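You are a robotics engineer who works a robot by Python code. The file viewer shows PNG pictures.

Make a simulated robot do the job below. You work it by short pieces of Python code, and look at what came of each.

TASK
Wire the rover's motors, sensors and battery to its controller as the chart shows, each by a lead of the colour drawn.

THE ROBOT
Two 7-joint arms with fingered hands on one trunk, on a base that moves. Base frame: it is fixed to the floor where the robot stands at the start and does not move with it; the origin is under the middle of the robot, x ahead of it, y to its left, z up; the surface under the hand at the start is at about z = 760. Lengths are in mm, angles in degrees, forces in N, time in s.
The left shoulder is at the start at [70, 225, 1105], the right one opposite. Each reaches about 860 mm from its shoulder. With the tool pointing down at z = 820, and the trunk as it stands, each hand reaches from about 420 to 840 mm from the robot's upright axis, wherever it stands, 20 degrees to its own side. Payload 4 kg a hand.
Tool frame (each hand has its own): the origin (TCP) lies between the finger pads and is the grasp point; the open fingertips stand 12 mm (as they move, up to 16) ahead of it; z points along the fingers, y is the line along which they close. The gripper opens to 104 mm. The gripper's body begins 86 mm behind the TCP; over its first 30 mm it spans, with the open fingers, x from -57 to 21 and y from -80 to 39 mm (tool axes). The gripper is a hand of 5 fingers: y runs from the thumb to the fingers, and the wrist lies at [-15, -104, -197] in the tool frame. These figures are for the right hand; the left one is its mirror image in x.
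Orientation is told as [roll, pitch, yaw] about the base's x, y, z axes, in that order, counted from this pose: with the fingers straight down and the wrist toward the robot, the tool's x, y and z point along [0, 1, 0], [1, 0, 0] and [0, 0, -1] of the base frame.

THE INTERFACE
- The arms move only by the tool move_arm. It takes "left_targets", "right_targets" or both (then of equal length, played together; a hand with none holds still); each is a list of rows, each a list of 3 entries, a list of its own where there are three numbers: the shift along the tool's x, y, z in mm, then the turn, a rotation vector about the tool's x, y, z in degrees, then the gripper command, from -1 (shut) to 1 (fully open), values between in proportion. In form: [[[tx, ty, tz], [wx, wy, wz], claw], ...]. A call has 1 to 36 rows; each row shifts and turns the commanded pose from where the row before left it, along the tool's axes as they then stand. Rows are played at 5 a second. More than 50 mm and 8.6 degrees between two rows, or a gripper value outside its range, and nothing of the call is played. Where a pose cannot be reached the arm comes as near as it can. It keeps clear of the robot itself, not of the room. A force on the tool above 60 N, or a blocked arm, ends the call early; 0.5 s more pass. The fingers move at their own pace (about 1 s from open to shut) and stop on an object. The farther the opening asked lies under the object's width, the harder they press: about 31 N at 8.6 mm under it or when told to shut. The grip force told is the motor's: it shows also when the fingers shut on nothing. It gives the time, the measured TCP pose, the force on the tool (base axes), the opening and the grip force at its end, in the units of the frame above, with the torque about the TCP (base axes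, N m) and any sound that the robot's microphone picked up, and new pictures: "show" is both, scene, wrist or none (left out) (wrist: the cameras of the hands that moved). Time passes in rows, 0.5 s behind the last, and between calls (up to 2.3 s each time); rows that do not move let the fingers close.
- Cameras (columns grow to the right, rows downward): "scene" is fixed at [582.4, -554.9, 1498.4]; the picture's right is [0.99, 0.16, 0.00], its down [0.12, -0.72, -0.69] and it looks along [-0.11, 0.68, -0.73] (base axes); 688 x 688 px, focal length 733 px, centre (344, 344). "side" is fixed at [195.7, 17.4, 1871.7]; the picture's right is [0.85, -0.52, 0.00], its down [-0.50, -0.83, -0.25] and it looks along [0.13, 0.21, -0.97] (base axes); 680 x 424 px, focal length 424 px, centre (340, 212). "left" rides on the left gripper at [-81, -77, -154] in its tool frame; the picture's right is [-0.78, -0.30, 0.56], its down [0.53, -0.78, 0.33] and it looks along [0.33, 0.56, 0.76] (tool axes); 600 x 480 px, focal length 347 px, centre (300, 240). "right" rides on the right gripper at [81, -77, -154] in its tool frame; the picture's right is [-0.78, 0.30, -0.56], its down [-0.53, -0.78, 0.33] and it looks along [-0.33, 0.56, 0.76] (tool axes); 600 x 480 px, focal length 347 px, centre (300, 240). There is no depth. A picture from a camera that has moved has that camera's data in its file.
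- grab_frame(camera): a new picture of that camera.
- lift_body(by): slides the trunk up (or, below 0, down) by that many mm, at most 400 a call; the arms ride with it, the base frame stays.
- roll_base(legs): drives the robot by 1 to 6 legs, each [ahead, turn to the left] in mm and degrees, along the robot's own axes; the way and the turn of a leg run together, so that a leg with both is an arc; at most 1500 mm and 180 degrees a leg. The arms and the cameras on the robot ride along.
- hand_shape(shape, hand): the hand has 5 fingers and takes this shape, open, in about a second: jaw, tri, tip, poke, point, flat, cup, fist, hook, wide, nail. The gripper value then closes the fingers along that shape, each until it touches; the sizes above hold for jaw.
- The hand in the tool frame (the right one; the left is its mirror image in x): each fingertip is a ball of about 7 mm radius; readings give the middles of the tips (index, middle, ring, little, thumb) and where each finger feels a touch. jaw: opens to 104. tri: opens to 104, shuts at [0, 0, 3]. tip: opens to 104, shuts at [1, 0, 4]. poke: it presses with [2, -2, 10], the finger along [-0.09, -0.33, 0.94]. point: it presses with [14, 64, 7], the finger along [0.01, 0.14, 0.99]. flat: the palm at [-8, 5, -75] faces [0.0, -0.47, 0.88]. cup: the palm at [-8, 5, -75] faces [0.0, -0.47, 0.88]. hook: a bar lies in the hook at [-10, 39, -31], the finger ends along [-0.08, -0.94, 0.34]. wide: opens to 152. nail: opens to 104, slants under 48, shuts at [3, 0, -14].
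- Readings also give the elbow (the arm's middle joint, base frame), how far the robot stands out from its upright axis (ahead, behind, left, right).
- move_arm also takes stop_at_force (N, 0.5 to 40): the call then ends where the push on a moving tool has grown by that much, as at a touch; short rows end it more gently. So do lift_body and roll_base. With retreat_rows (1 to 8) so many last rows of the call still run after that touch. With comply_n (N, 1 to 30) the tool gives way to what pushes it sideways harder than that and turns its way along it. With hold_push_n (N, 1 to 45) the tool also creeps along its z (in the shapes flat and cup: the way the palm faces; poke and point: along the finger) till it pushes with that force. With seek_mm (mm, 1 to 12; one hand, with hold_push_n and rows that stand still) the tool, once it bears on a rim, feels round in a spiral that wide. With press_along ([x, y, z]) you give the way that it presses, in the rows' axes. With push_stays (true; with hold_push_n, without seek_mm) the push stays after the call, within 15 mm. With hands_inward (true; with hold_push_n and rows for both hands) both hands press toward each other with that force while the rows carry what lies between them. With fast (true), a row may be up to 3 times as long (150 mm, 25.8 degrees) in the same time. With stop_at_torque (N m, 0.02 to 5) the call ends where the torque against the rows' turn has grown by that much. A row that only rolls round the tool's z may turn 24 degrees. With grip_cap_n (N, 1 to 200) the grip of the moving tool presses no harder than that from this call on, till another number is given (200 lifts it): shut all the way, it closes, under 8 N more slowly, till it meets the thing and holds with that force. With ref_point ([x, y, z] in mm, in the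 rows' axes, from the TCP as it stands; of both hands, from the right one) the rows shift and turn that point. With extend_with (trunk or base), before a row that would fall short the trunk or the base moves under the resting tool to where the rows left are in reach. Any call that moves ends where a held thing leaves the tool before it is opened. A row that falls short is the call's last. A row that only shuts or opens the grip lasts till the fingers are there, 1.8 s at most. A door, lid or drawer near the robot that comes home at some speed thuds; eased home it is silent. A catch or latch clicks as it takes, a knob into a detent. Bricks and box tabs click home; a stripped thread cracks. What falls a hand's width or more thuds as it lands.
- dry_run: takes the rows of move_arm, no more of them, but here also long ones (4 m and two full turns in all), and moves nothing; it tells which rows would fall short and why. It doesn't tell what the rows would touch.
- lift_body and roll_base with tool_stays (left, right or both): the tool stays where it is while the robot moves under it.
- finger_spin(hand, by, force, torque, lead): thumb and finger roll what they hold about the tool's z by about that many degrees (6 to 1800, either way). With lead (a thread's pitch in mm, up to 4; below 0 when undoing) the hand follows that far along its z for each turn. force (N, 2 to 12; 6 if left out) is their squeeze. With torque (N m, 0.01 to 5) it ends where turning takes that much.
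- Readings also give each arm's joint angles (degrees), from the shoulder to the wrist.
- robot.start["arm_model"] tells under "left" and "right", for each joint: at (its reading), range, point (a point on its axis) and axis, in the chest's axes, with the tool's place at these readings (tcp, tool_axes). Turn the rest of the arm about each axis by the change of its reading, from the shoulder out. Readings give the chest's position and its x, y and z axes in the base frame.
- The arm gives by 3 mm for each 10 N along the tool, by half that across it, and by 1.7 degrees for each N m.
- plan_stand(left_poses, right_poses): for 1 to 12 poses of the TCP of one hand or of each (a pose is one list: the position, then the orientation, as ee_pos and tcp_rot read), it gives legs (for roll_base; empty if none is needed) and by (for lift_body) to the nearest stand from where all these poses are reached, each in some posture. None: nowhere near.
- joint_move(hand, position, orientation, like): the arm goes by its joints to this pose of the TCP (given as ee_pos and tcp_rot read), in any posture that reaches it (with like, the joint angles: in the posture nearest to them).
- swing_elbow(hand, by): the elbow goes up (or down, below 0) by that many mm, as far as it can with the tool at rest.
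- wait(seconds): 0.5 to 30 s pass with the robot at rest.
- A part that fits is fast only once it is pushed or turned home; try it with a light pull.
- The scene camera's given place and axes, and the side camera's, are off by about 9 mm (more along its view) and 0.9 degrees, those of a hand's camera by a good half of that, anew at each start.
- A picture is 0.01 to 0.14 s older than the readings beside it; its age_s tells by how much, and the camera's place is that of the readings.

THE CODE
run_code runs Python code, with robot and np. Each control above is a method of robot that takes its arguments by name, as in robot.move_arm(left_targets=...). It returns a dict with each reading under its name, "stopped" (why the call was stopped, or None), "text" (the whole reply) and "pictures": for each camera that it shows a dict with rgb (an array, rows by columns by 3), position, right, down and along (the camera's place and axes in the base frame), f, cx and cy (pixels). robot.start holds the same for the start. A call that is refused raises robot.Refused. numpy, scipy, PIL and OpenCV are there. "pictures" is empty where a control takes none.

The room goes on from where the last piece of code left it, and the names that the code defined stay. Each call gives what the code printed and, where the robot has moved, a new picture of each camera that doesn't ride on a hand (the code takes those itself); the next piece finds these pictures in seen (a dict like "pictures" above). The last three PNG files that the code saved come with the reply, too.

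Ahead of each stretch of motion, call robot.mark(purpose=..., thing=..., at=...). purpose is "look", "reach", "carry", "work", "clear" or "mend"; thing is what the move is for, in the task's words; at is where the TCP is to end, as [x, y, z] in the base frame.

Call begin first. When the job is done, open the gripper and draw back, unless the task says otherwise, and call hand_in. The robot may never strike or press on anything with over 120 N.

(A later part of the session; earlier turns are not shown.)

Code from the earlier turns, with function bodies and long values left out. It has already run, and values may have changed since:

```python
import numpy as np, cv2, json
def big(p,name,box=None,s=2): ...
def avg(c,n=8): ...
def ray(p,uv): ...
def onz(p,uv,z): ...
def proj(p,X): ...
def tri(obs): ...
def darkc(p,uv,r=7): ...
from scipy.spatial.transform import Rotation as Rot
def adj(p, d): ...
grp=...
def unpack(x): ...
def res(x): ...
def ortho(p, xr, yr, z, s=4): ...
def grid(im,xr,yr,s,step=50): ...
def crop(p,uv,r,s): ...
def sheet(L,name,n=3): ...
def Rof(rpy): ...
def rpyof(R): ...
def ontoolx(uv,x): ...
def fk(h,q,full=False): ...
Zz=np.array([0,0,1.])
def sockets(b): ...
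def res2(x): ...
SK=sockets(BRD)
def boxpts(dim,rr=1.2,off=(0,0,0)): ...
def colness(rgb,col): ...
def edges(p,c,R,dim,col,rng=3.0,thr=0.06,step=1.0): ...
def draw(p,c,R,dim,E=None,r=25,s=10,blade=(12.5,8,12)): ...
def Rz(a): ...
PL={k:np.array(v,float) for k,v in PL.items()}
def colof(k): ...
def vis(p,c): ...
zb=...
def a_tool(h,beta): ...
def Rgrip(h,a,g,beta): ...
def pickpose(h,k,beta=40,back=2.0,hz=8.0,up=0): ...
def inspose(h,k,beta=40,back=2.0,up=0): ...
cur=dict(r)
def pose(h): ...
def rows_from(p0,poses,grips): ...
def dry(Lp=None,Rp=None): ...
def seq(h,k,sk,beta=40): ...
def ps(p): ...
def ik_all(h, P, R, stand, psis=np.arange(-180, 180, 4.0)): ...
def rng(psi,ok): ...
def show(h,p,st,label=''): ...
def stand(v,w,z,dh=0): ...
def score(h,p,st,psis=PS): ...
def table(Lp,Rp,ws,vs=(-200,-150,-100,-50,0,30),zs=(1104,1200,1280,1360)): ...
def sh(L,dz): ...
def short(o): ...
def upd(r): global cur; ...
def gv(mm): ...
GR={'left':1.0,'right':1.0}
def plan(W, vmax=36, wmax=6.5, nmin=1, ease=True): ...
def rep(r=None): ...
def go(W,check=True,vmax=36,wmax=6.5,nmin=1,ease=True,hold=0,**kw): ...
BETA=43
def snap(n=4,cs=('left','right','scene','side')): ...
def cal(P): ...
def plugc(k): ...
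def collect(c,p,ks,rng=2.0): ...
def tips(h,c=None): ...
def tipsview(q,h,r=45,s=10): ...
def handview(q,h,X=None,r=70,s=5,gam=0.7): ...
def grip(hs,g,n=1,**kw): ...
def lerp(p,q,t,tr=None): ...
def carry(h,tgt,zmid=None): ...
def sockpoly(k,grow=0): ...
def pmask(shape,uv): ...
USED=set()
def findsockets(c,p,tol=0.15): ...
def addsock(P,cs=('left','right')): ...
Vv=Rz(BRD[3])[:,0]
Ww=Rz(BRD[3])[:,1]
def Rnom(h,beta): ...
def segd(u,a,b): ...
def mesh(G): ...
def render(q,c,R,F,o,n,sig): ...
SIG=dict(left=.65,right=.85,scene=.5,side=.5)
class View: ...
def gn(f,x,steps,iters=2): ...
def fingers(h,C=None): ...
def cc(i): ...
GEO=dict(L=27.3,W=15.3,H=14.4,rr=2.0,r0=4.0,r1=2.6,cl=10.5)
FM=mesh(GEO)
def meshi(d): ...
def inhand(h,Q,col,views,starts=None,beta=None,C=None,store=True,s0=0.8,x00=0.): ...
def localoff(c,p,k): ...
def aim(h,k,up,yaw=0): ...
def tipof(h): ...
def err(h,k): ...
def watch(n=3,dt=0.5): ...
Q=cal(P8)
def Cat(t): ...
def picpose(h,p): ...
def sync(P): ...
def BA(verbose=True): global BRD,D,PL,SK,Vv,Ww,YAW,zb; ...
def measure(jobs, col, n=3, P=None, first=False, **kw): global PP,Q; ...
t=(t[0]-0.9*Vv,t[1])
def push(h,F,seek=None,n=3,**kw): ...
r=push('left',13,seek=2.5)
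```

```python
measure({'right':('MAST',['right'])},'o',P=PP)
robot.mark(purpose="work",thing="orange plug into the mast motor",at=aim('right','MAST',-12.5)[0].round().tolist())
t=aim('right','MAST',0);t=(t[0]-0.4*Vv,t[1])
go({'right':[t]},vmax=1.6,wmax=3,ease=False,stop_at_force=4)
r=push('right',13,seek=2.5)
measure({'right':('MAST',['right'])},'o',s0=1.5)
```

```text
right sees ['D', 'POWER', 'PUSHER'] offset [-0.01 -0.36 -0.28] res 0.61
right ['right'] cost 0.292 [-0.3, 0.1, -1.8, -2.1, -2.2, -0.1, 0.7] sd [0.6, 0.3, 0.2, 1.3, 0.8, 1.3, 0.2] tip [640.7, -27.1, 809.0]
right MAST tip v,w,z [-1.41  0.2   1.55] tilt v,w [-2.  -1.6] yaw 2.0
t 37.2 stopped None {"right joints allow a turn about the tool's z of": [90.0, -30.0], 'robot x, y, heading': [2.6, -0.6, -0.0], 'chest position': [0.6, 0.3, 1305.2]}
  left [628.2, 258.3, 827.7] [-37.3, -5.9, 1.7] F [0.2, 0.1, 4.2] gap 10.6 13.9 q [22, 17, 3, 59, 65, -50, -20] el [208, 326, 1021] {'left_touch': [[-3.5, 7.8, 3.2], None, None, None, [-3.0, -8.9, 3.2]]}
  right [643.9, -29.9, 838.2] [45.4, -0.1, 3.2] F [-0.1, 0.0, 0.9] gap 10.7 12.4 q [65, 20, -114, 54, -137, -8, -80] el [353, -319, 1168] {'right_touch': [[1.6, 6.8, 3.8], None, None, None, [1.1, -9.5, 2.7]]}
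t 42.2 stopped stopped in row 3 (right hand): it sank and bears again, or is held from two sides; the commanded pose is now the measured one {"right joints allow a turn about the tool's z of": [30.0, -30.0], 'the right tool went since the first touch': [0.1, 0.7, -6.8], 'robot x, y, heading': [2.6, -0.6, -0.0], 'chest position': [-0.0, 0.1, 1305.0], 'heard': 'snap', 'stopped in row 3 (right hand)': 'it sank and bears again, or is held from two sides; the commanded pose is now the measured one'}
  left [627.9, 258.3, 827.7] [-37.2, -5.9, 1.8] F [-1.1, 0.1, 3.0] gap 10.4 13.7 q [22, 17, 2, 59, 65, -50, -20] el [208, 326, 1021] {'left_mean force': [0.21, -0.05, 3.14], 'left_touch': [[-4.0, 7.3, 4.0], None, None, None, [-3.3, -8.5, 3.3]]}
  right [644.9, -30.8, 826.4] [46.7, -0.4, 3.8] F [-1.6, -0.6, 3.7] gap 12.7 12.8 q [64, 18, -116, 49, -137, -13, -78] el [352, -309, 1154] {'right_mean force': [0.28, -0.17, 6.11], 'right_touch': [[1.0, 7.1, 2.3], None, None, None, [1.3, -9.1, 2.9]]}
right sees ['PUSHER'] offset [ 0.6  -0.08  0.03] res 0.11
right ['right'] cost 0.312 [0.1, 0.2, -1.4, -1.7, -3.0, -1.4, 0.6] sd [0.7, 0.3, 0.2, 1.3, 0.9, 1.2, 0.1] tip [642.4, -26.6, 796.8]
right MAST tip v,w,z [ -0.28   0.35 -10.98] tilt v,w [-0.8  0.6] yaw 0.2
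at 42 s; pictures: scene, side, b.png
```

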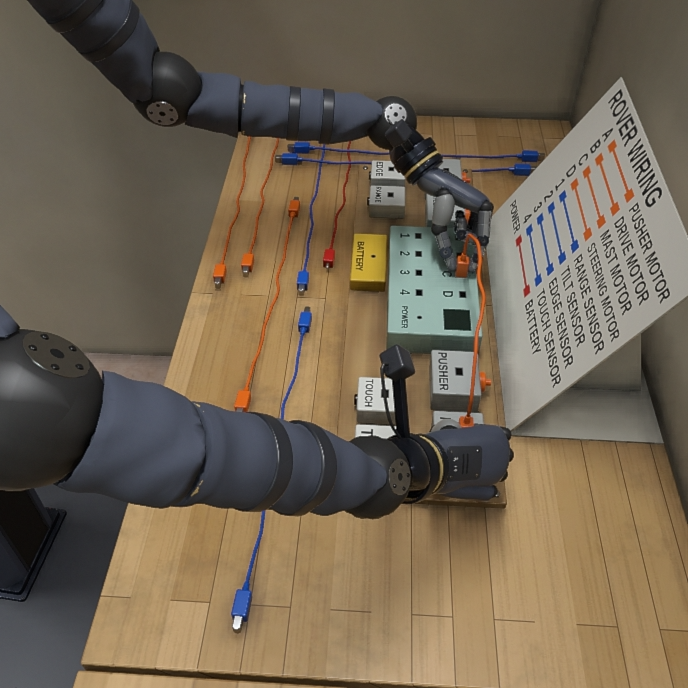

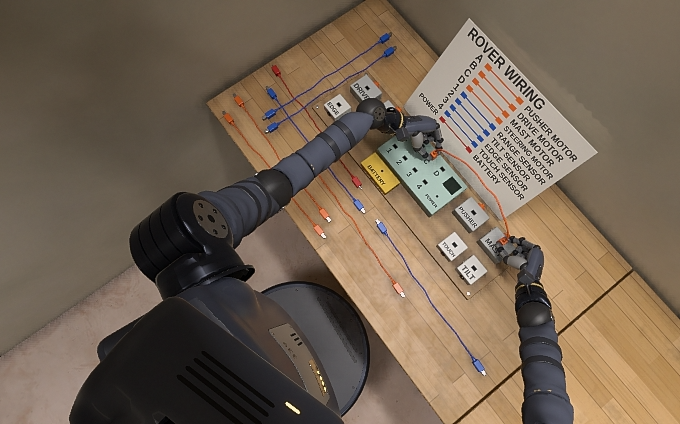

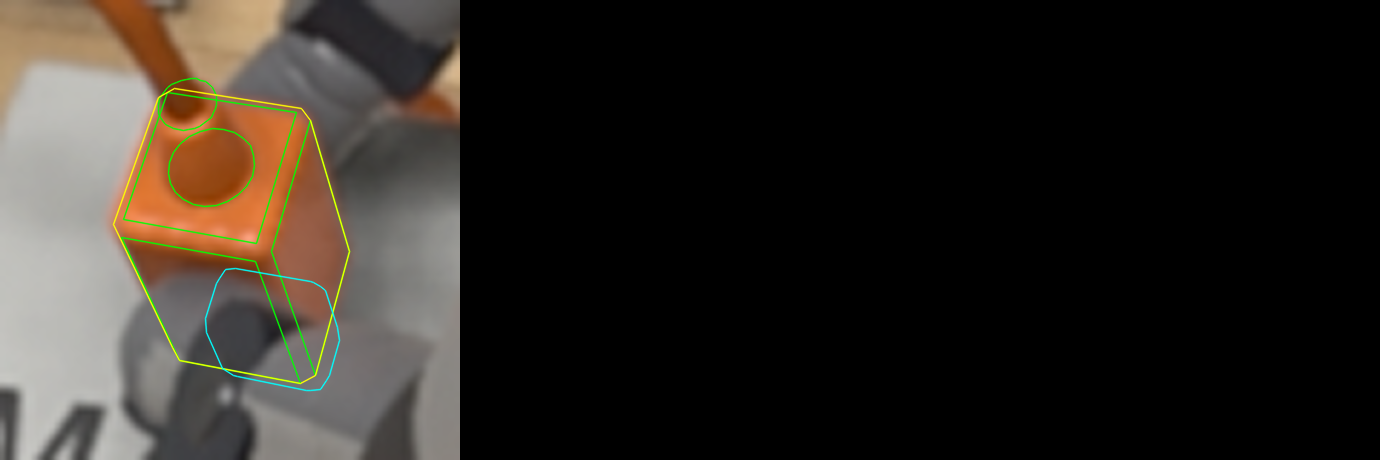

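```python
def shift(d,hs,n=1,hold=2,g=None,**kw):
    a={}
    for h in hs:
        dd=d[h] if isinstance(d,dict) else d
        if g is not None: GR[h]=g
        a[h+'_targets']=[[(pose(h)[1].T@np.array(dd,float)/n).tolist(),[0,0,0],GR[h]]]*n+[[[0,0,0],[0,0,0],GR[h]]]*hold
    r=upd(robot.move_arm(**a,**kw));rep(r);return r
robot.mark(purpose="work",thing="light pull on the plugs in C and the mast motor",at=(pose('left')[0]+Zz*2.5).round().tolist())
shift(Zz*2.6,['left','right'],n=2)
measure({'left':('C',['left','scene']),'right':('MAST',['right'])},'o',s0=1.5)
```

```text
t 43.4 stopped None {"left joints allow a turn about the tool's z of": [40.0, -120.0], "right joints allow a turn about the tool's z of": [30.0, -30.0], 'robot x, y, heading': [2.6, -0.6, -0.0], 'chest position': [0.7, -0.0, 1305.2]}
  left [627.1, 257.7, 829.2] [-37.3, -5.9, 1.6] F [0.2, -2.3, -0.5] gap 10.9 12.6 q [22, 17, 2, 59, 65, -50, -20] el [205, 321, 1018] {'left_mean force': [0.48, -1.74, 0.5], 'left_touch': [[-0.8, 6.4, 2.6], None, None, None, [-0.9, -8.5, 2.9]]}
  right [645.0, -30.8, 826.7] [46.6, -0.5, 3.8] F [-3.2, 0.4, 1.5] gap 12.7 13.2 q [64, 18, -116, 49, -137, -12, -78] el [353, -313, 1157] {'right_mean force': [-2.38, 0.08, 1.61], 'right_touch': [[1.2, 7.8, 3.1], None, None, None, [0.7, -8.6, 3.1]]}
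left sees ['s2', 's3', 's4', 'POWER', 'PUSHER'] offset [-1.21  0.67 -0.4 ] res 0.32
left ['left', 'scene'] cost 0.472 [-1.5, 1.9, -1.2, -0.6, -6.6, -7.0, 0.7, 0.3, 0.2] sd [0.4, 0.2, 0.2, 0.8, 0.7, 0.7, 0.2] tip [625.0, 254.2, 798.6]
left C tip v,w,z [ -0.75  -0.33 -12.71] tilt v,w [-1.1 -1. ] yaw -2.8
right sees ['PUSHER'] offset [ 0.79 -0.72 -0.09] res 0.2
right ['right'] cost 0.303 [-0.4, -0.1, -1.2, -3.0, -2.8, 0.1, 0.6] sd [0.7, 0.3, 0.2, 1.3, 0.9, 1.3, 0.2] tip [643.3, -27.2, 796.6]
right MAST tip v,w,z [  0.38   0.35 -11.01] tilt v,w [0.5 0.8] yaw 1.4
at 43 s; pictures: scene, side, b.png
```

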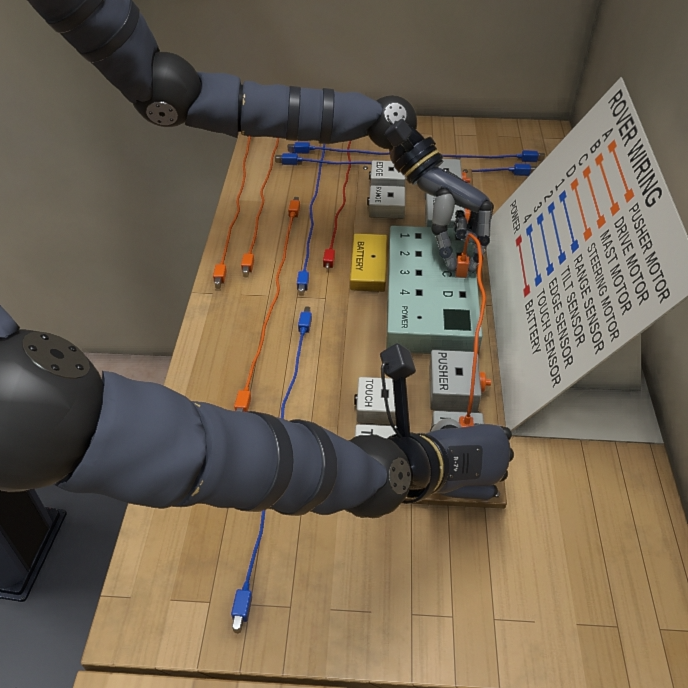

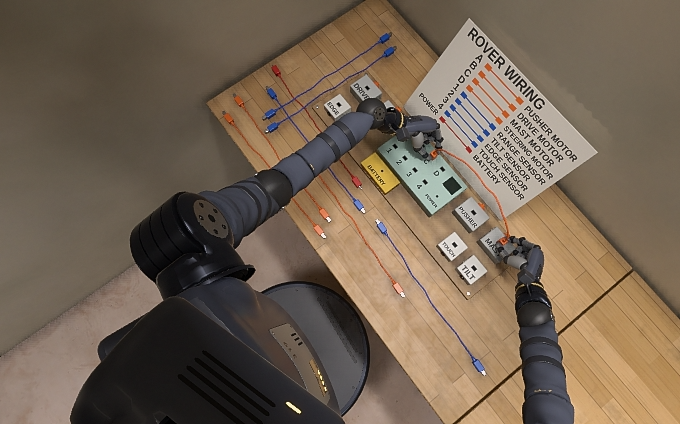

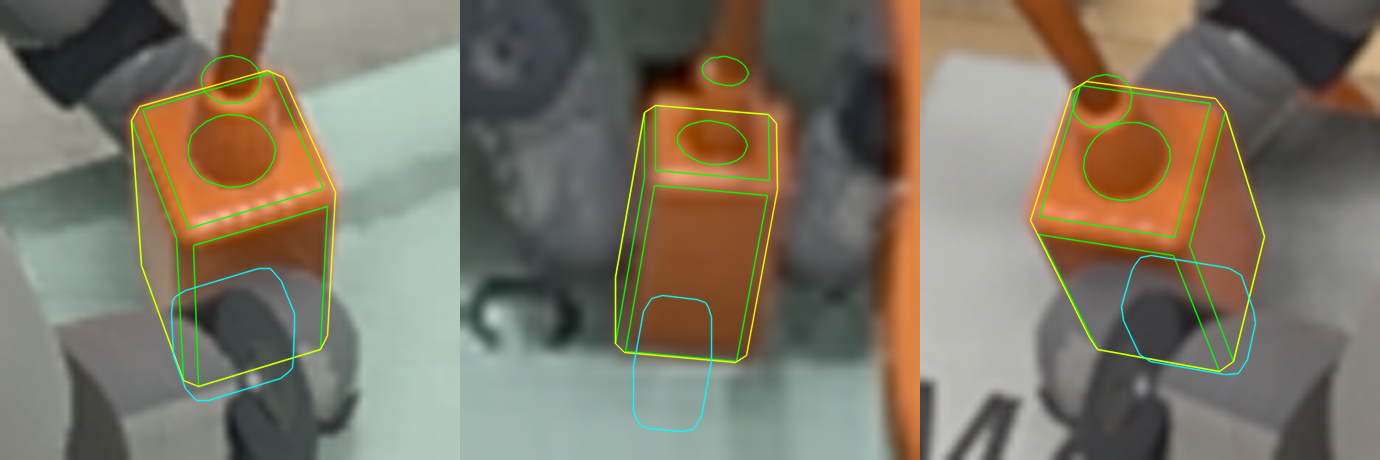

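```python
shift(Zz*4,['left','right'],n=3,stop_at_force=4.5)
measure({'left':('C',['left','scene']),'right':('MAST',['right'])},'o',s0=1.5)
```

```text
t 44.8 stopped stopped in row 5 (right hand): the force on the tool changed by as much as was asked; the commanded pose now lies on the row's line, as far along as the tool got {"left joints allow a turn about the tool's z of": [40.0, -120.0], "right joints allow a turn about the tool's z of": [30.0, -30.0], 'robot x, y, heading': [2.6, -0.6, -0.0], 'chest position': [0.8, 1.2, 1305.0], 'stopped in row 5 (right hand)': "the force on the tool changed by as much as was asked; the commanded pose now lies on the row's line, as far along as the tool got"}
  left [626.6, 258.2, 829.2] [-37.3, -5.5, 1.9] F [0.0, 1.3, -3.7] gap 10.3 14.2 q [22, 17, 2, 60, 64, -50, -19] el [203, 326, 1019] {'left_mean force': [-1.13, -1.61, -4.48], 'left_touch': [[-4.1, 7.3, 4.4], None, None, None, [-2.3, -8.3, 2.8]]}
  right [644.1, -30.0, 827.4] [46.3, -0.1, 3.7] F [-1.2, -0.5, -1.0] gap 12.1 13.4 q [64, 19, -116, 51, -137, -12, -79] el [353, -317, 1157] {'right_mean force': [-2.41, -0.1, -5.63], 'right_touch': [[0.4, 6.8, 3.0], None, None, None, [0.0, -8.8, 3.2]]}
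left sees ['s2', 's3', 's4', 'POWER', 'PUSHER'] offset [-0.21 -0.02  0.23] res 0.18
left ['left', 'scene'] cost 0.533 [-0.6, 1.4, -1.6, 1.5, -6.0, -6.0, 0.8, -0.1, 0.4] sd [0.4, 0.2, 0.2, 1.0, 0.6, 0.8, 0.2] tip [625.5, 253.9, 799.7]
left C tip v,w,z [ -1.2    0.04 -12.26] tilt v,w [-0.6 -0.1] yaw -4.8
right sees ['PUSHER'] offset [0.78 0.58 0.19] res 0.23
right ['right'] cost 0.295 [-0.1, -0.6, -1.2, -2.5, -1.7, 2.8, 0.6] sd [0.8, 0.3, 0.3, 1.3, 1.0, 1.2, 0.2] tip [644.2, -25.2, 798.1]
right MAST tip v,w,z [ 1.39  0.91 -9.82] tilt v,w [3.  1.6] yaw 0.7
at 45 s; pictures: scene, side, b.png
```

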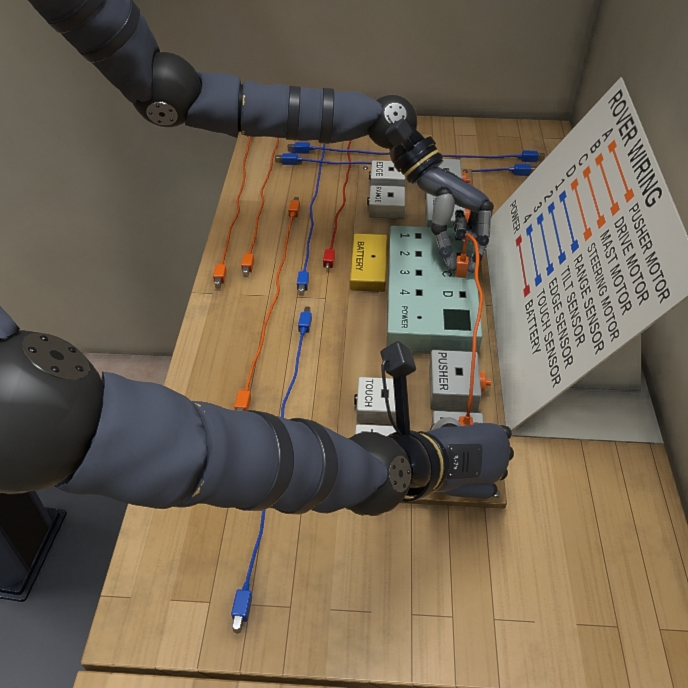

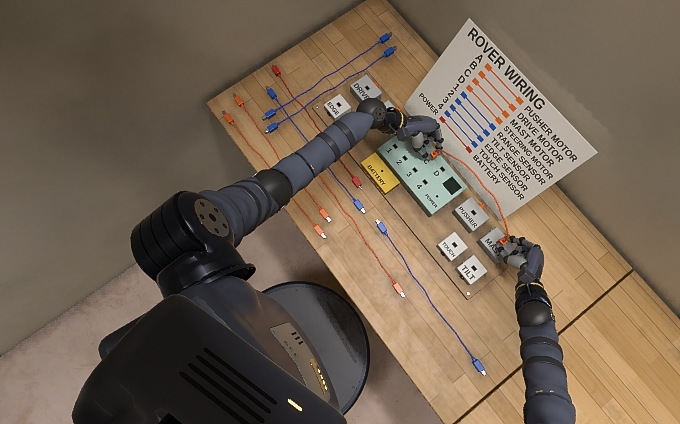

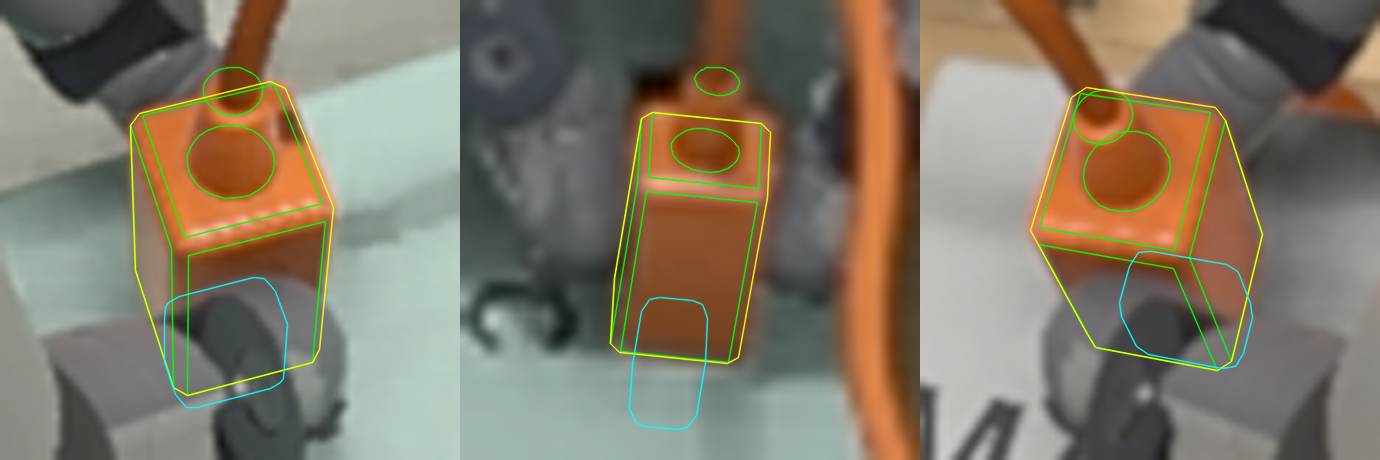

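```python
USED|={'C','MAST'}
robot.mark(purpose="clear",thing="orange lead C to mast motor",at=(pose('left')[0]-45*pose('left')[1][:,2]).round().tolist())
grip(['left','right'],gv(26))
def back(h,d=40,up=12):
    P,R=pose(h);return (P-d*R[:,2]+Zz*up,R)
ZT=760.6
def topick(h,k,up=30,beta=None,first=True):
    t=pickpose(h,k,beta or BETA,hz=8.8,up=up);b=back(h);m=lerp(b,t,0.55,0.5);m=(np.r_[m[0][:2],b[0][2]+15],m[1])
    return [b,m,t+(gv(24),)]
wl=topick('left','B1L');wr=topick('right','B1R')
robot.mark(purpose="reach",thing="blue lead for 4 to touch sensor",at=wl[-1][0].round().tolist())
go({'left':wl,'right':wr},vmax=32,hold=1)
P9=snap(3);sync(P9);Q=cal(P9)
big(P9['scene'],'a.png',(380,200,560,480),5)
def onplug(h,k,Q,views=('scene',),rot=True):
    # flat plug: x,y,yaw; the hand camera may be offset by its pose noise
    x=np.r_[PL[k],0,0,0];c=lambda x:np.r_[x[:2],zb+7.1]
    VS=[View(Q[h],h,c(x),colof(k))]+[View(Q[v],v,c(x),colof(k)) for v in views if vis(Q[v],c(x))];x0=x.copy()
    def f(x): return np.concatenate([VS[0].res(c(x)+x[3:],Rz(x[2]),FM)/50]+[v.res(c(x),Rz(x[2]),FM)/50 for v in VS[1:]]+[x[3:]/0.8,(x[:3]-x0[:3])/np.array([1.,1.,3])])
    for sg,mar,st in[(2.2,7,3),(1.5,4,2),(1,2.5,1),(1,2,1)]:
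        for i,v in enumerate(VS):
            if not hasattr(v,'I0'):v.I0=v.I.copy()
            sgv=sg if v.k>1.2 else 1
            v.sig=SIG[v.cn]*sgv;v.I=cv2.GaussianBlur(v.I0,(0,0),SIG[v.cn]*np.sqrt(sgv**2-1)) if sgv>1 else v.I0
            v.prep(c(x)+(x[3:] if i==0 else 0),Rz(x[2]),FM,GEO,mar if v.k>1.2 else 2)
        x,sd,_=gn(f,x,np.array([.2,.2,.6,.2,.2,.2])*st,2)
    print(k,'was',x0[:3].round(1),'now',x[:3].round(1),'hand offset',x[3:].round(1))
    PL[k]=x[:3].copy();HO[h]=x[3:].copy()
    return [v.show(c(x)+(x[3:] if i==0 else 0),Rz(x[2]),FM,360) for i,v in enumerate(VS)]
HO={}
sheet(onplug('left','B1L',Q,())+onplug('right','B1R',Q,()),'b.png',2)
```

```text
t 47.1 stopped None {"left joints allow a turn about the tool's z of": [40.0, -120.0], "right joints allow a turn about the tool's z of": [30.0, -30.0], 'robot x, y, heading': [2.6, -0.6, -0.0], 'chest position': [-1.7, -0.3, 1306.5]}
  left [626.3, 256.3, 828.3] [-37.4, -5.6, 1.6] F [-0.5, 0.3, 0.1] gap 26.1 0.0 q [22, 17, 2, 60, 64, -50, -19] el [205, 325, 1023] {'left_mean force': [0.34, 0.25, -0.96]}
  right [643.9, -30.0, 827.9] [46.3, -0.2, 3.7] F [1.0, 0.1, -0.3] gap 27.4 0.0 q [64, 19, -116, 51, -137, -12, -79] el [350, -314, 1158] {'right_mean force': [-0.54, -0.17, -0.32]}
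t 51.4 stopped None {"left joints allow a turn about the tool's z of": [190.0, -50.0], "right joints allow a turn about the tool's z of": [280.0, -70.0], 'robot x, y, heading': [2.6, -0.6, -0.0], 'chest position': [-1.8, -0.6, 1306.9]}
  left [415.8, 165.8, 802.5] [46.9, -0.1, 1.9] F [-0.3, 0.0, 0.5] gap 25.3 0.1 q [3, 7, -47, 91, -50, -91, 33] el [106, 250, 979] {}
  right [428.9, -244.5, 801.2] [-46.7, -0.2, 3.4] F [0.2, 0.2, 0.3] gap 26.1 0.0 q [68, 20, -136, 98, -159, 96, -85] el [355, -328, 1173] {}
B1L was [415.7 168.4  92. ] now [414.9 167.8  92.8] hand offset [-0.5 -0.4  0.4]
B1R was [ 429.5 -246.8  -86.9] now [ 429.2 -246.1  -88.3] hand offset [-0.2  0.4  0.3]
at 51 s; pictures: scene, side, a.png, b.png
```

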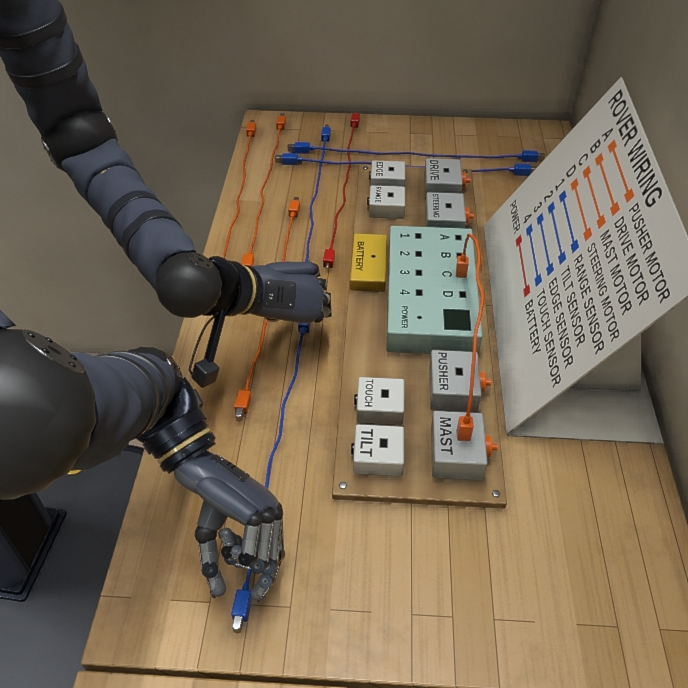

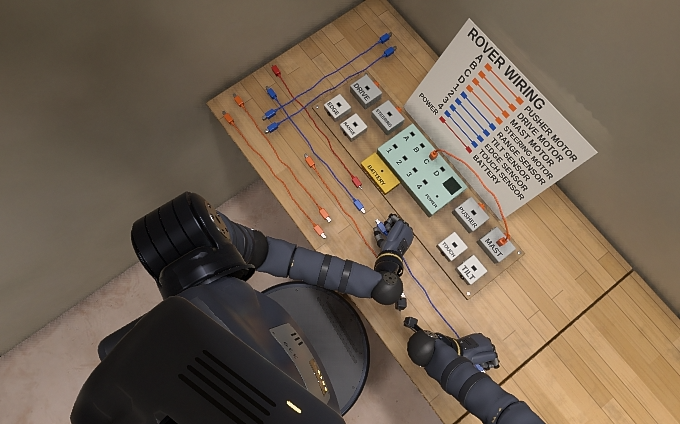

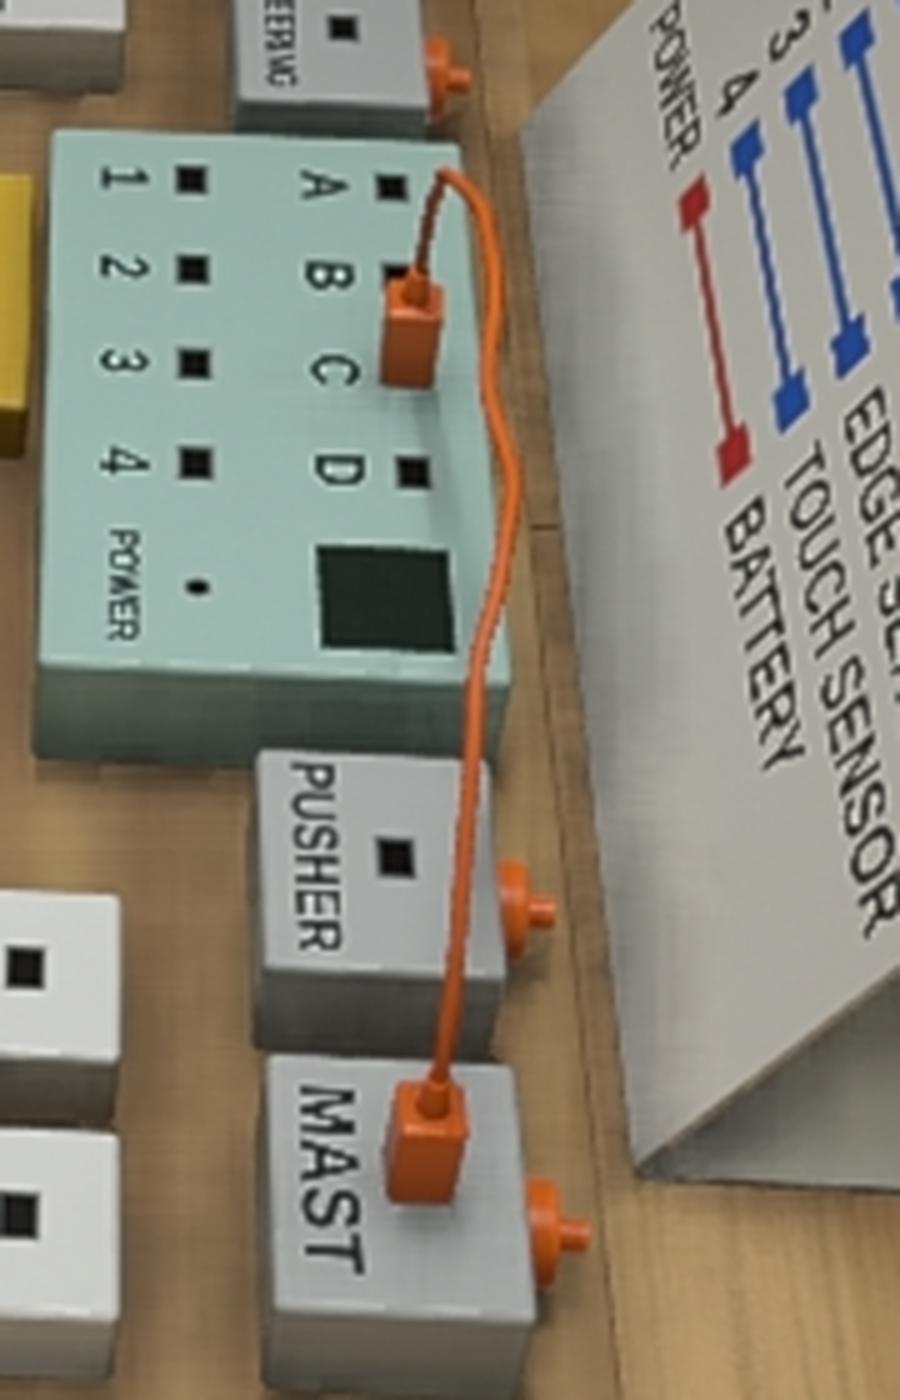

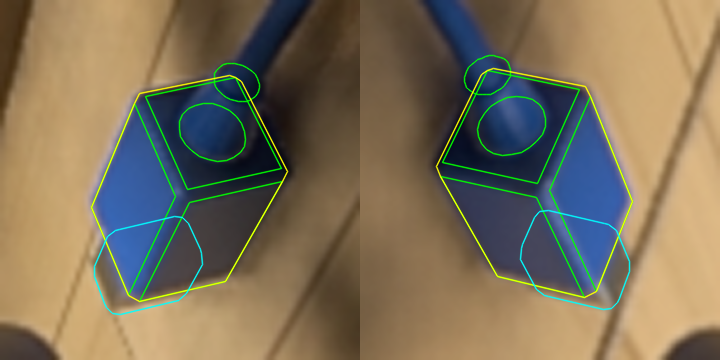

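```python
def seated(ks,Q,name='c.png',cn='scene'):
    ims=[];R=np.stack([-Zz,Vv,np.cross(-Zz,Vv)],1)
    for k in ks:
        col='o' if (k in('A','B','C','D','POWER','BATTERY') or grp[k]=='mot') else 'b';c=lambda x:SK[k]+Zz*(13.65+x[0])+Vv*x[1];x=np.zeros(2);v=View(Q[cn],cn,c(x),col)
        for i in range(3):
            v.prep(c(x),R,FM,GEO,2.5);x,sd,_=gn(lambda x:v.res(c(x),R,FM)/50,x,np.array([.3,.3]),2)
        print(k,'gap under body %.1f, v %.1f'%tuple(x));ims.append(v.show(c(np.zeros(2)),R,FM,240))
    sheet(ims,name,6)
seated(['C','MAST'],Q)
def grasp(h,k,beta=None,hz=8.3):
    global ZT
    ZT=zb;P,R=pickpose(h,k,beta or BETA,hz=hz);return P+HO[h],R
tl=grasp('left','B1L');tr=grasp('right','B1R');print(tl[0],tr[0])
go({'left':[tl],'right':[tr]},vmax=9,stop_at_force=5)
grip(['left','right'],-1.0,grip_cap_n=13)
print(cur['left_fingertips'],cur['right_fingertips'])
PP=snap(2,('left','right'));sync(PP);Q=cal(PP)
sheet(inhand('left',Q,'b',['left'])+inhand('right',Q,'b',['right']),'b.png',2)
```

```text
C gap under body -0.3, v -0.3
MAST gap under body 0.3, v 0.1
[414.64418388 163.22463185 773.10518199] [ 428.80782963 -241.48548809  772.99172403]
t 53.2 stopped None {"left joints allow a turn about the tool's z of": [170.0, -40.0], "right joints allow a turn about the tool's z of": [110.0, -80.0], 'robot x, y, heading': [2.6, -0.6, -0.0], 'chest position': [-1.8, -0.4, 1306.9]}
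  left [416.1, 161.7, 774.4] [46.9, 0.0, 3.0] F [0.4, -0.2, -0.6] gap 25.3 0.1 q [4, 5, -47, 84, -50, -89, 37] el [105, 241, 979] {}
  right [427.3, -242.3, 772.9] [-47.2, 0.2, 1.3] F [-0.5, 0.7, 0.1] gap 26.1 0.1 q [64, 18, -136, 91, -158, 94, -84] el [348, -308, 1154] {}
t 54.7 stopped None {"left joints allow a turn about the tool's z of": [170.0, -40.0], "right joints allow a turn about the tool's z of": [110.0, -80.0], 'robot x, y, heading': [2.6, -0.6, -0.0], 'chest position': [-2.0, -0.3, 1306.9]}
  left [415.8, 161.6, 774.6] [46.9, -0.1, 3.0] F [0.0, 0.1, -1.0] gap 11.0 13.4 q [4, 5, -47, 84, -50, -89, 37] el [105, 241, 979] {'left_mean force': [0.4, -0.19, 0.13], 'left_touch': [[-0.1, 5.4, 3.6], None, None, None, [-0.1, -9.7, 2.9]]}
  right [427.5, -242.4, 773.3] [-47.2, 0.2, 1.3] F [0.3, -0.8, 2.4] gap 12.8 13.0 q [64, 18, -136, 91, -158, 94, -84] el [348, -308, 1154] {'right_mean force': [0.12, -0.24, 0.44], 'right_touch': [[2.1, 6.6, 3.4], None, None, None, [0.1, -7.9, 1.8]]}
[[-0.6, 10.7, 4.1], [8.3, -4.1, -54.3], [24.2, -6.8, -62.7], [35.8, -8.0, -66.8], [-0.3, -15.6, 3.2]] [[1.6, 12.1, 4.2], [-8.0, -4.1, -53.5], [-24.5, -6.7, -60.6], [-36.5, -7.7, -67.1], [0.2, -13.2, 2.4]]
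left ['left'] cost 0.296 [0.4, -0.3, 1.9, -1.4, -1.3, 0.8, 0.3] sd [0.6, 0.3, 0.2, 1.4, 0.6, 1.2, 0.2] tip [411.3, 193.3, 766.7]
right ['right'] cost 0.205 [0.3, -0.2, -1.3, -4.8, 0.7, -0.0, 0.1] sd [0.6, 0.3, 0.2, 1.5, 0.6, 1.4, 0.3] tip [429.0, -271.5, 769.7]
at 55 s; pictures: scene, side, c.png, b.png
```

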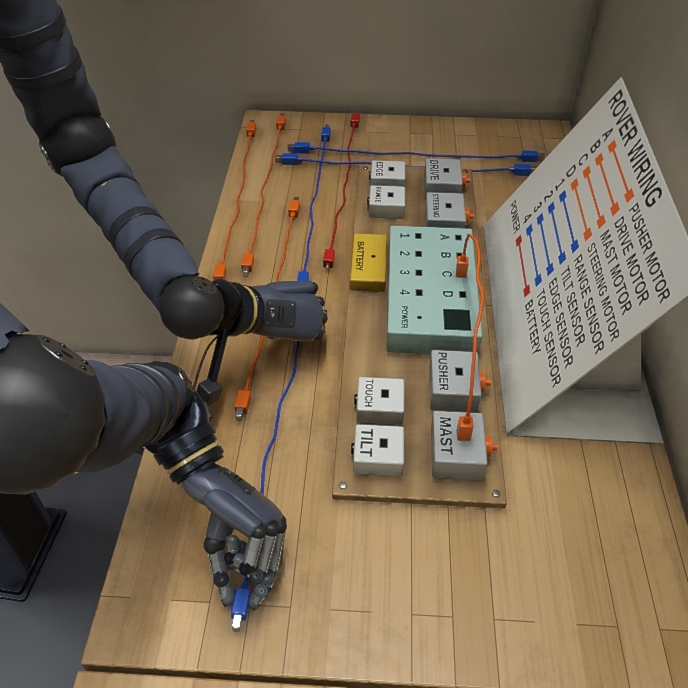

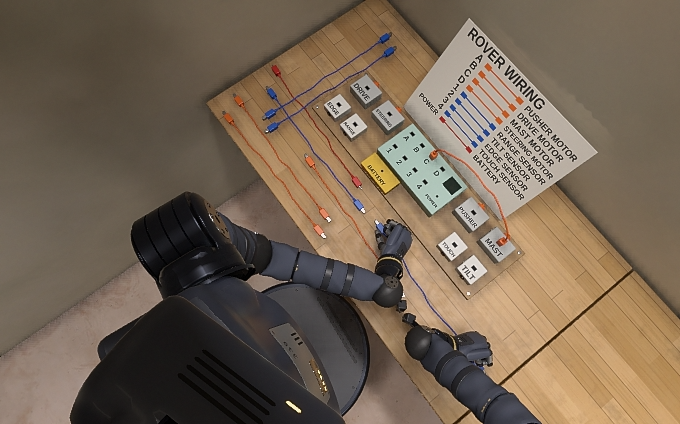

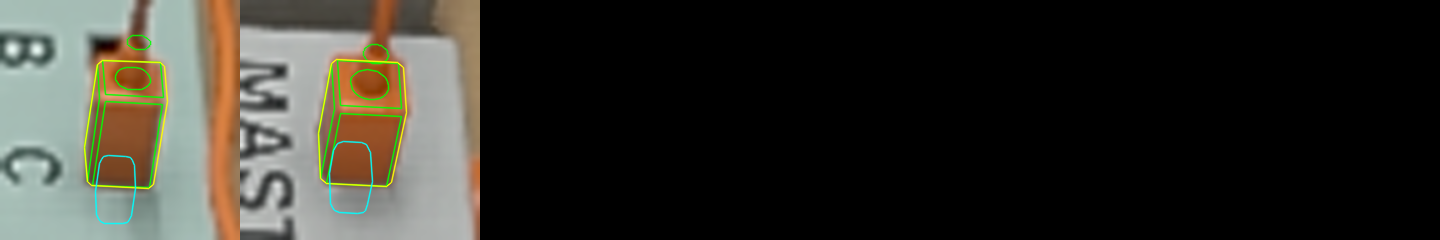

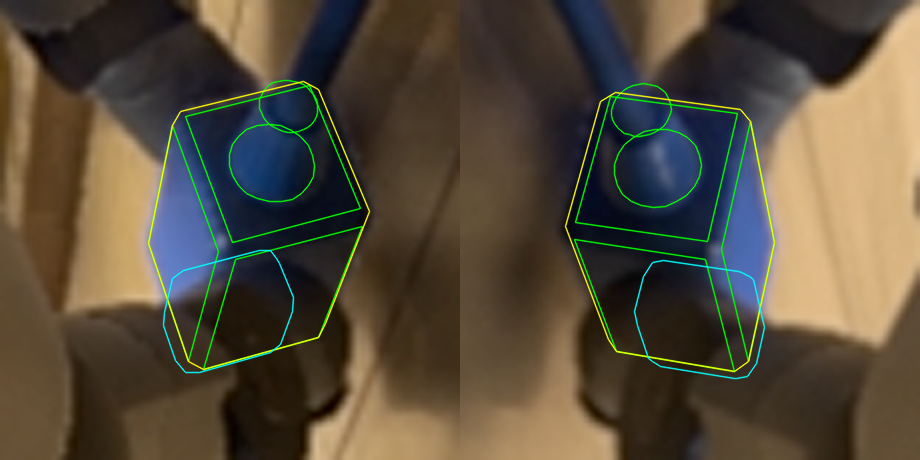

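```python
def trace(h,rows):
    P,R=pose(h);out=[]
    for t,w,g in rows:
        P=P+R@np.array(t);R=R@Rot.from_rotvec(np.radians(w)).as_matrix();out.append((P,R))
    return out
def hpts(h,p):
    m=np.array([1 if h=='right' else -1,1,1.])
    return {k:p[0]+p[1]@(np.array(v)*m) for k,v in dict(cam=(84,-82,-162),wr=(-15,-104,-197),pin=(0,0,3),lit=(-43,14,-38),heel=(-45,-10,-110),kn=(0,35,-75)).items()}
def clear(W,**kw):
    rows=plan(W,**kw);n=len(next(iter(rows.values())));T={h:(trace(h,rows[h]) if h in rows else [pose(h)]*n) for h in('left','right')}
    A=[hpts('left',p) for p in T['left']];B=[hpts('right',p) for p in T['right']]
    d=lambda a,b:[round(np.linalg.norm(x[a]-y[b])) for x,y in zip(A,B)]
    print(n,'rows; cam-cam',min(d('cam','cam')),'wr-wr',min(d('wr','wr')),'cam-wr',min(d('cam','wr')+d('wr','cam')),'pin-pin',d('pin','pin'))
    for h,X in(('left',A),('right',B)): print('  ',h,'pin v,w,z',[(round(x['pin']@Vv),round(x['pin']@Ww),round(x['pin'][2])) for x in X[::2]],'cam zmin',round(min(x['cam'][2] for x in X)),'wall gap',round(733-max(max(x['wr']@Ww+50,x['cam']@Ww+25,x['heel']@Ww+20,x['lit']@Ww+10) for x in X)))
def pitched(p,ang):  # plug's rear end leans toward the robot for ang>0
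    return p[0],Rot.from_rotvec(-np.radians(ang)*Ww).as_matrix()@p[1]
def carry2(h,k,up=8,pitch=0,dv=-35,zup=50):
    t=aim(h,k,up);p=pose(h);a=lerp(p,t,0.04,0.1);a=(np.r_[a[0][:2],p[0][2]+40],a[1])
    b=lerp(p,t,0.42,0.58);b=pitched((np.r_[b[0][:2],max(t[0][2]+zup-10,865)],b[1]),pitch*.7)
    c=pitched((t[0]+dv*Vv+Zz*zup*.7,t[1]),pitch)
    return [a,b,c,t]
OFF={'left':np.zeros(3),'right':np.zeros(3)}
W={'left':carry2('left','s4',pitch=16),'right':carry2('right','TOUCH',pitch=16)}
clear(W,vmax=26,wmax=6)
robot.mark(purpose="carry",thing="blue lead for 4 to touch sensor",at=W['left'][-1][0].round().tolist())
go(W,vmax=26,wmax=6,hold=2)
measure({'left':('s4',['left','scene']),'right':('TOUCH',['right'])},'b')
sheet([cv2.resize(PP[c]['rgb'],None,fx=1.3,fy=1.3) for c in('left','right')],'a.png',2)
```

```text
20 rows; cam-cam 53 wr-wr 145 cam-wr 137 pin-pin [406, 400, 393, 384, 374, 363, 351, 338, 324, 310, 290, 265, 239, 215, 196, 186, 185, 185, 185, 185]
   left pin v,w,z [(430, 126, 784), (439, 127, 823), (454, 130, 852), (471, 133, 874), (490, 136, 886), (507, 140, 887), (524, 147, 887), (542, 153, 885), (563, 156, 879), (585, 156, 854)] cam zmin 844 wall gap 381
   right pin v,w,z [(406, -280, 786), (414, -264, 823), (427, -243, 847), (442, -217, 865), (458, -187, 874), (472, -147, 875), (486, -88, 874), (501, -38, 872), (517, -23, 867), (540, -23, 842)] cam zmin 845 wall gap 764
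Traceback (most recent call last):
  File "code40", line 27, in <module>
    go(W,vmax=26,wmax=6,hold=2)
    ~~^^^^^^^^^^^^^^^^^^^^^^^^^
  File "code15", line 50, in go
    if 'every row is in reach' not in o['text']: raise RuntimeError(str(short(o)))
                                                 ^^^^^^^^^^^^^^^^^^^^^^^^^^^^^^^^^
RuntimeError: ['right hand would fall short: row 8, 9, 10, 11, 12, 13, 14, 15, 16 (row 8: joint 3, 5 at its end (1 is at the shoulder); short by 16.0 mm and 6.0 degrees; another posture of the arm reaches the last pose; with extend_with the robot looks for a place from which the rows are in reach)']
at 55 s; pictures: scene, side
```

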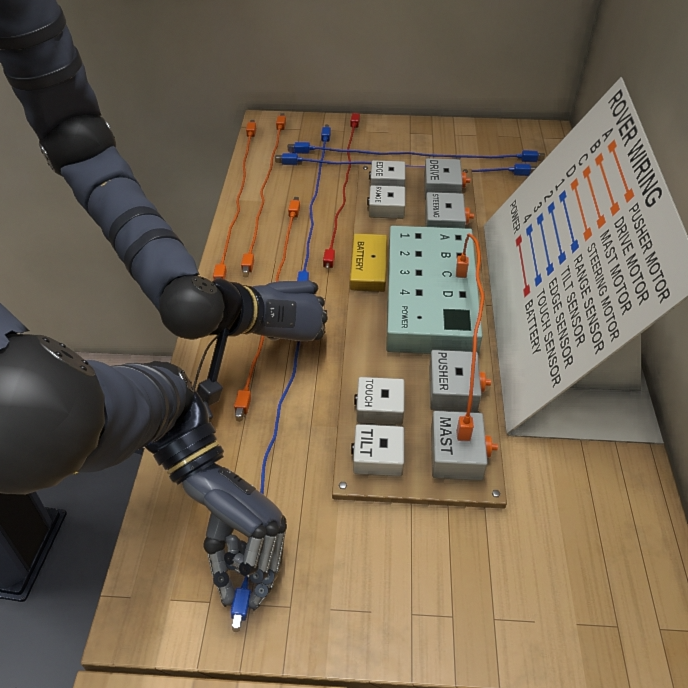

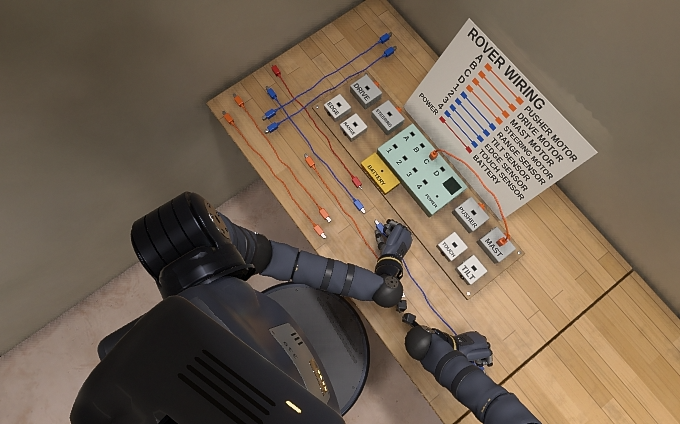

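```python
def stnow(): 
    c=cur['chest position'];return (c[0],c[1],cur['robot x, y, heading'][2],c[2])
def psinow(h):
    k=ik_all(h,*pose(h),stnow());i=np.argmin(np.linalg.norm(k['el']-cur[h+'_elbow'],axis=1));return k['psi'][i]
print(psinow('right'),psinow('left'))
k=ik_all('right',*pose('right'),stnow(),np.arange(0,130,15.))
for i in range(len(k['psi'])):print(k['psi'][i],k['q'][i,1].round(),k['el'][i].round())
for pr in (0,5,10,16):
    W={'left':carry2('left','s4',pitch=16),'right':carry2('right','TOUCH',pitch=pr)}
    rows=plan(W,vmax=26,wmax=6);print(pr,short(robot.dry_run(**{h+'_targets':v for h,v in rows.items()})))
for p in trace('right',rows['right'])[::3]: show('right',p,stnow())
```

```text
116.0 12.0
0.0 [  -7.    3.  -24.   91.  123.   67. -158.] [  44. -236.  977.]
15.0 [  -2.   12.  -36.   91.  131.   76. -151.] [  72. -284.  982.]
30.0 [   5.   20.  -49.   91.  140.   84. -143.] [ 109. -324.  994.]
45.0 [  14.   26.  -63.   91.  150.   90. -134.] [ 153. -353. 1014.]
60.0 [  26.   29.  -79.   91.  160.   95. -124.] [ 200. -369. 1040.]
75.0 [  37.   30.  -96.   91.  172.   98. -113.] [ 247. -371. 1070.]
90.0 [  49.   27. -112.   91. -177.   98. -102.] [ 291. -359. 1102.]
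105.0 [  59.   22. -127.   91. -165.   96.  -91.] [ 328. -334. 1135.]
120.0 [  67.   15. -141.   91. -154.   93.  -81.] [ 358. -297. 1165.]
0 ['every row is in reach']
5 ['right hand would fall short: row 10, 11, 12, 13, 14, 15, 16 (row 10: joint 3, 5 at its end (1 is at the shoulder); short by 17.0 mm and 6.0 degrees; another posture of the arm reaches the last pose; with extend_with the robot looks for a place from which the rows are in reach)']
10 ['right hand would fall short: row 9, 10, 11, 12, 13, 14, 15, 16 (row 9: joint 3, 5 at its end (1 is at the shoulder); short by 16.0 mm and 6.0 degrees; another posture of the arm reaches the last pose; with extend_with the robot looks for a place from which the rows are in reach)']
16 ['right hand would fall short: row 8, 9, 10, 11, 12, 13, 14, 15, 16 (row 8: joint 3, 5 at its end (1 is at the shoulder); short by 16.0 mm and 6.0 degrees; another posture of the arm reaches the last pose; with extend_with the robot looks for a place from which the rows are in reach)']
 right wristc [ 325. -114. -367.] q4 95.0 q6<0 [(-32, 124)] q6>0 [(-16, 56), (112, 124)]
 right wristc [ 328. -138. -292.] q4 110.0 q6<0 [(-28, 124)] q6>0 [(0, 40), (120, 124)]
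 right wristc [ 333. -157. -257.] q4 116.0 q6<0 [(-24, 124)] q6>0 [(-24, -24)]
 right wristc [ 340. -166. -259.] q4 115.0 q6<0 [(-24, 124)] q6>0 []
 right wristc [ 353. -141. -286.] q4 108.0 q6<0 [(-24, 128)] q6>0 []
 right wristc [ 373. -123. -330.] q4 96.0 q6<0 [(-28, 108)] q6>0 [(-28, -24), (4, 16), (60, 128)]
 right wristc [ 434. -120. -332.] q4 84.0 q6<0 [(-24, 108), (132, 132)] q6>0 [(-4, 56), (104, 132)]
at 55 s; pictures: scene, side
```

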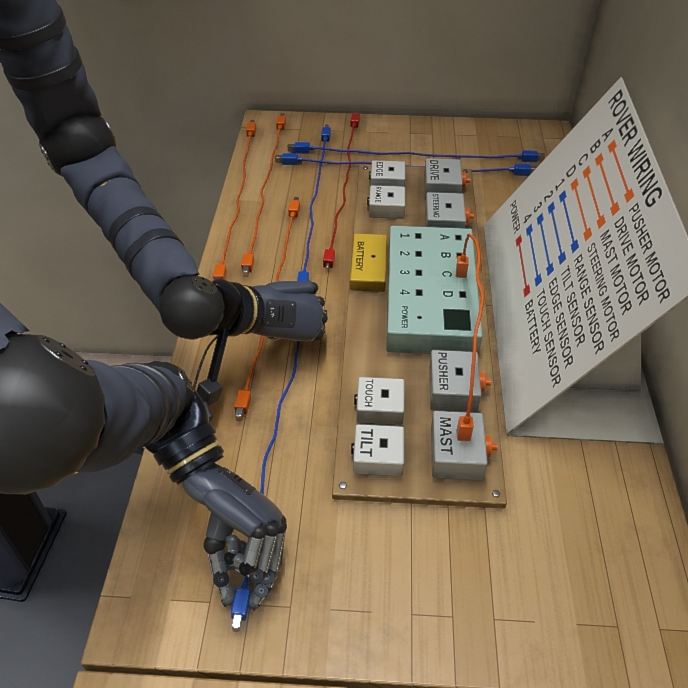

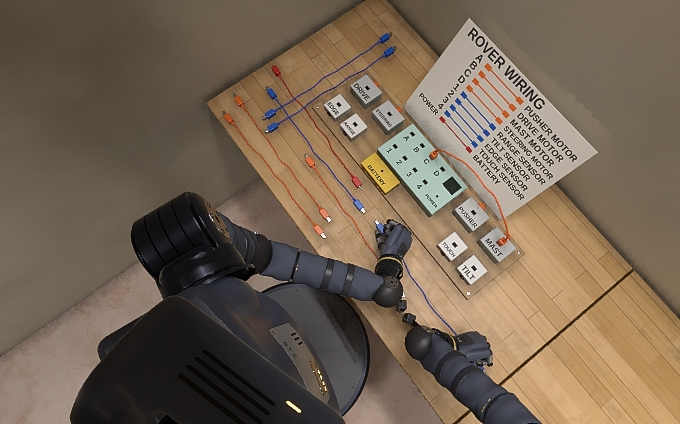

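```python
W={'left':carry2('left','s4',pitch=20),'right':carry2('right','TOUCH',pitch=0)}
clear(W,vmax=26,wmax=6)
go(W,vmax=26,wmax=6,hold=2)
measure({'left':('s4',['left','scene']),'right':('TOUCH',['right'])},'b')
sheet([cv2.resize(PP[c]['rgb'],None,fx=1.3,fy=1.3) for c in('left','right')],'a.png',2)
```

```text
21 rows; cam-cam 53 wr-wr 145 cam-wr 137 pin-pin [406, 401, 393, 385, 375, 364, 352, 339, 326, 312, 293, 269, 243, 219, 199, 187, 186, 186, 185, 185, 185]
   left pin v,w,z [(430, 126, 784), (439, 127, 822), (453, 130, 851), (471, 132, 873), (489, 136, 886), (506, 140, 888), (523, 147, 887), (542, 153, 885), (560, 156, 882), (580, 156, 862), (590, 155, 848)] cam zmin 843 wall gap 380
   right pin v,w,z [(406, -280, 786), (414, -265, 823), (426, -244, 846), (441, -218, 864), (457, -188, 874), (471, -151, 875), (485, -93, 874), (499, -41, 872), (514, -24, 869), (533, -23, 850), (545, -24, 836)] cam zmin 845 wall gap 763
t 59.8 stopped None {"left joints allow a turn about the tool's z of": [0.0, 0.0], "right joints allow a turn about the tool's z of": [140.0, -90.0], 'robot x, y, heading': [2.6, -0.6, -0.0], 'chest position': [-1.8, -0.3, 1306.0]}
  left [573.4, 210.5, 853.3] [-41.3, 0.7, 3.9] F [0.1, -0.5, -0.2] gap 10.9 13.2 q [36, 50, -66, 80, 86, -15, 26] el [210, 469, 1130] {'left_mean force': [0.05, 0.32, 0.26], 'left_touch': [[-0.5, 6.2, 3.7], None, None, None, [0.2, -10.4, 3.9]]}
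  right [544.8, 25.6, 836.3] [42.3, -0.1, 0.7] F [0.1, -0.1, -1.1] gap 12.4 13.1 q [32, 24, -66, 82, -156, 25, -104] el [243, -343, 1051] {'right_mean force': [-0.05, -0.2, 0.05], 'right_touch': [[3.4, 7.9, 3.9], None, None, None, [3.0, -7.6, 2.9]]}
left sees ['POWER', 'PUSHER'] offset [-0.17  1.   -0.15] res 0.16
left ['left', 'scene'] cost 0.357 [1.4, -0.2, 3.1, 1.9, -0.8, 1.2, 0.7, 0.2, 0.8] sd [0.3, 0.2, 0.1, 0.9, 0.6, 0.6, 0.1] tip [571.1, 206.3, 819.9]
left s4 tip v,w,z [ 0.04 -1.26  8.35] tilt v,w [0.4 0.8] yaw -3.4
right sees ['D', 'POWER', 'PUSHER'] offset [0.42 1.3  0.29] res 0.59
right ['right'] cost 0.408 [0.3, -0.4, -2.2, 1.0, 5.1, 1.1, 0.4] sd [0.6, 0.3, 0.2, 1.8, 0.9, 1.4, 0.2] tip [545.3, 35.4, 808.9]
right TOUCH tip v,w,z [0.8  4.72 8.91] tilt v,w [1.8 4.2] yaw -5.8
at 60 s; pictures: scene, side, b.png, a.png
```

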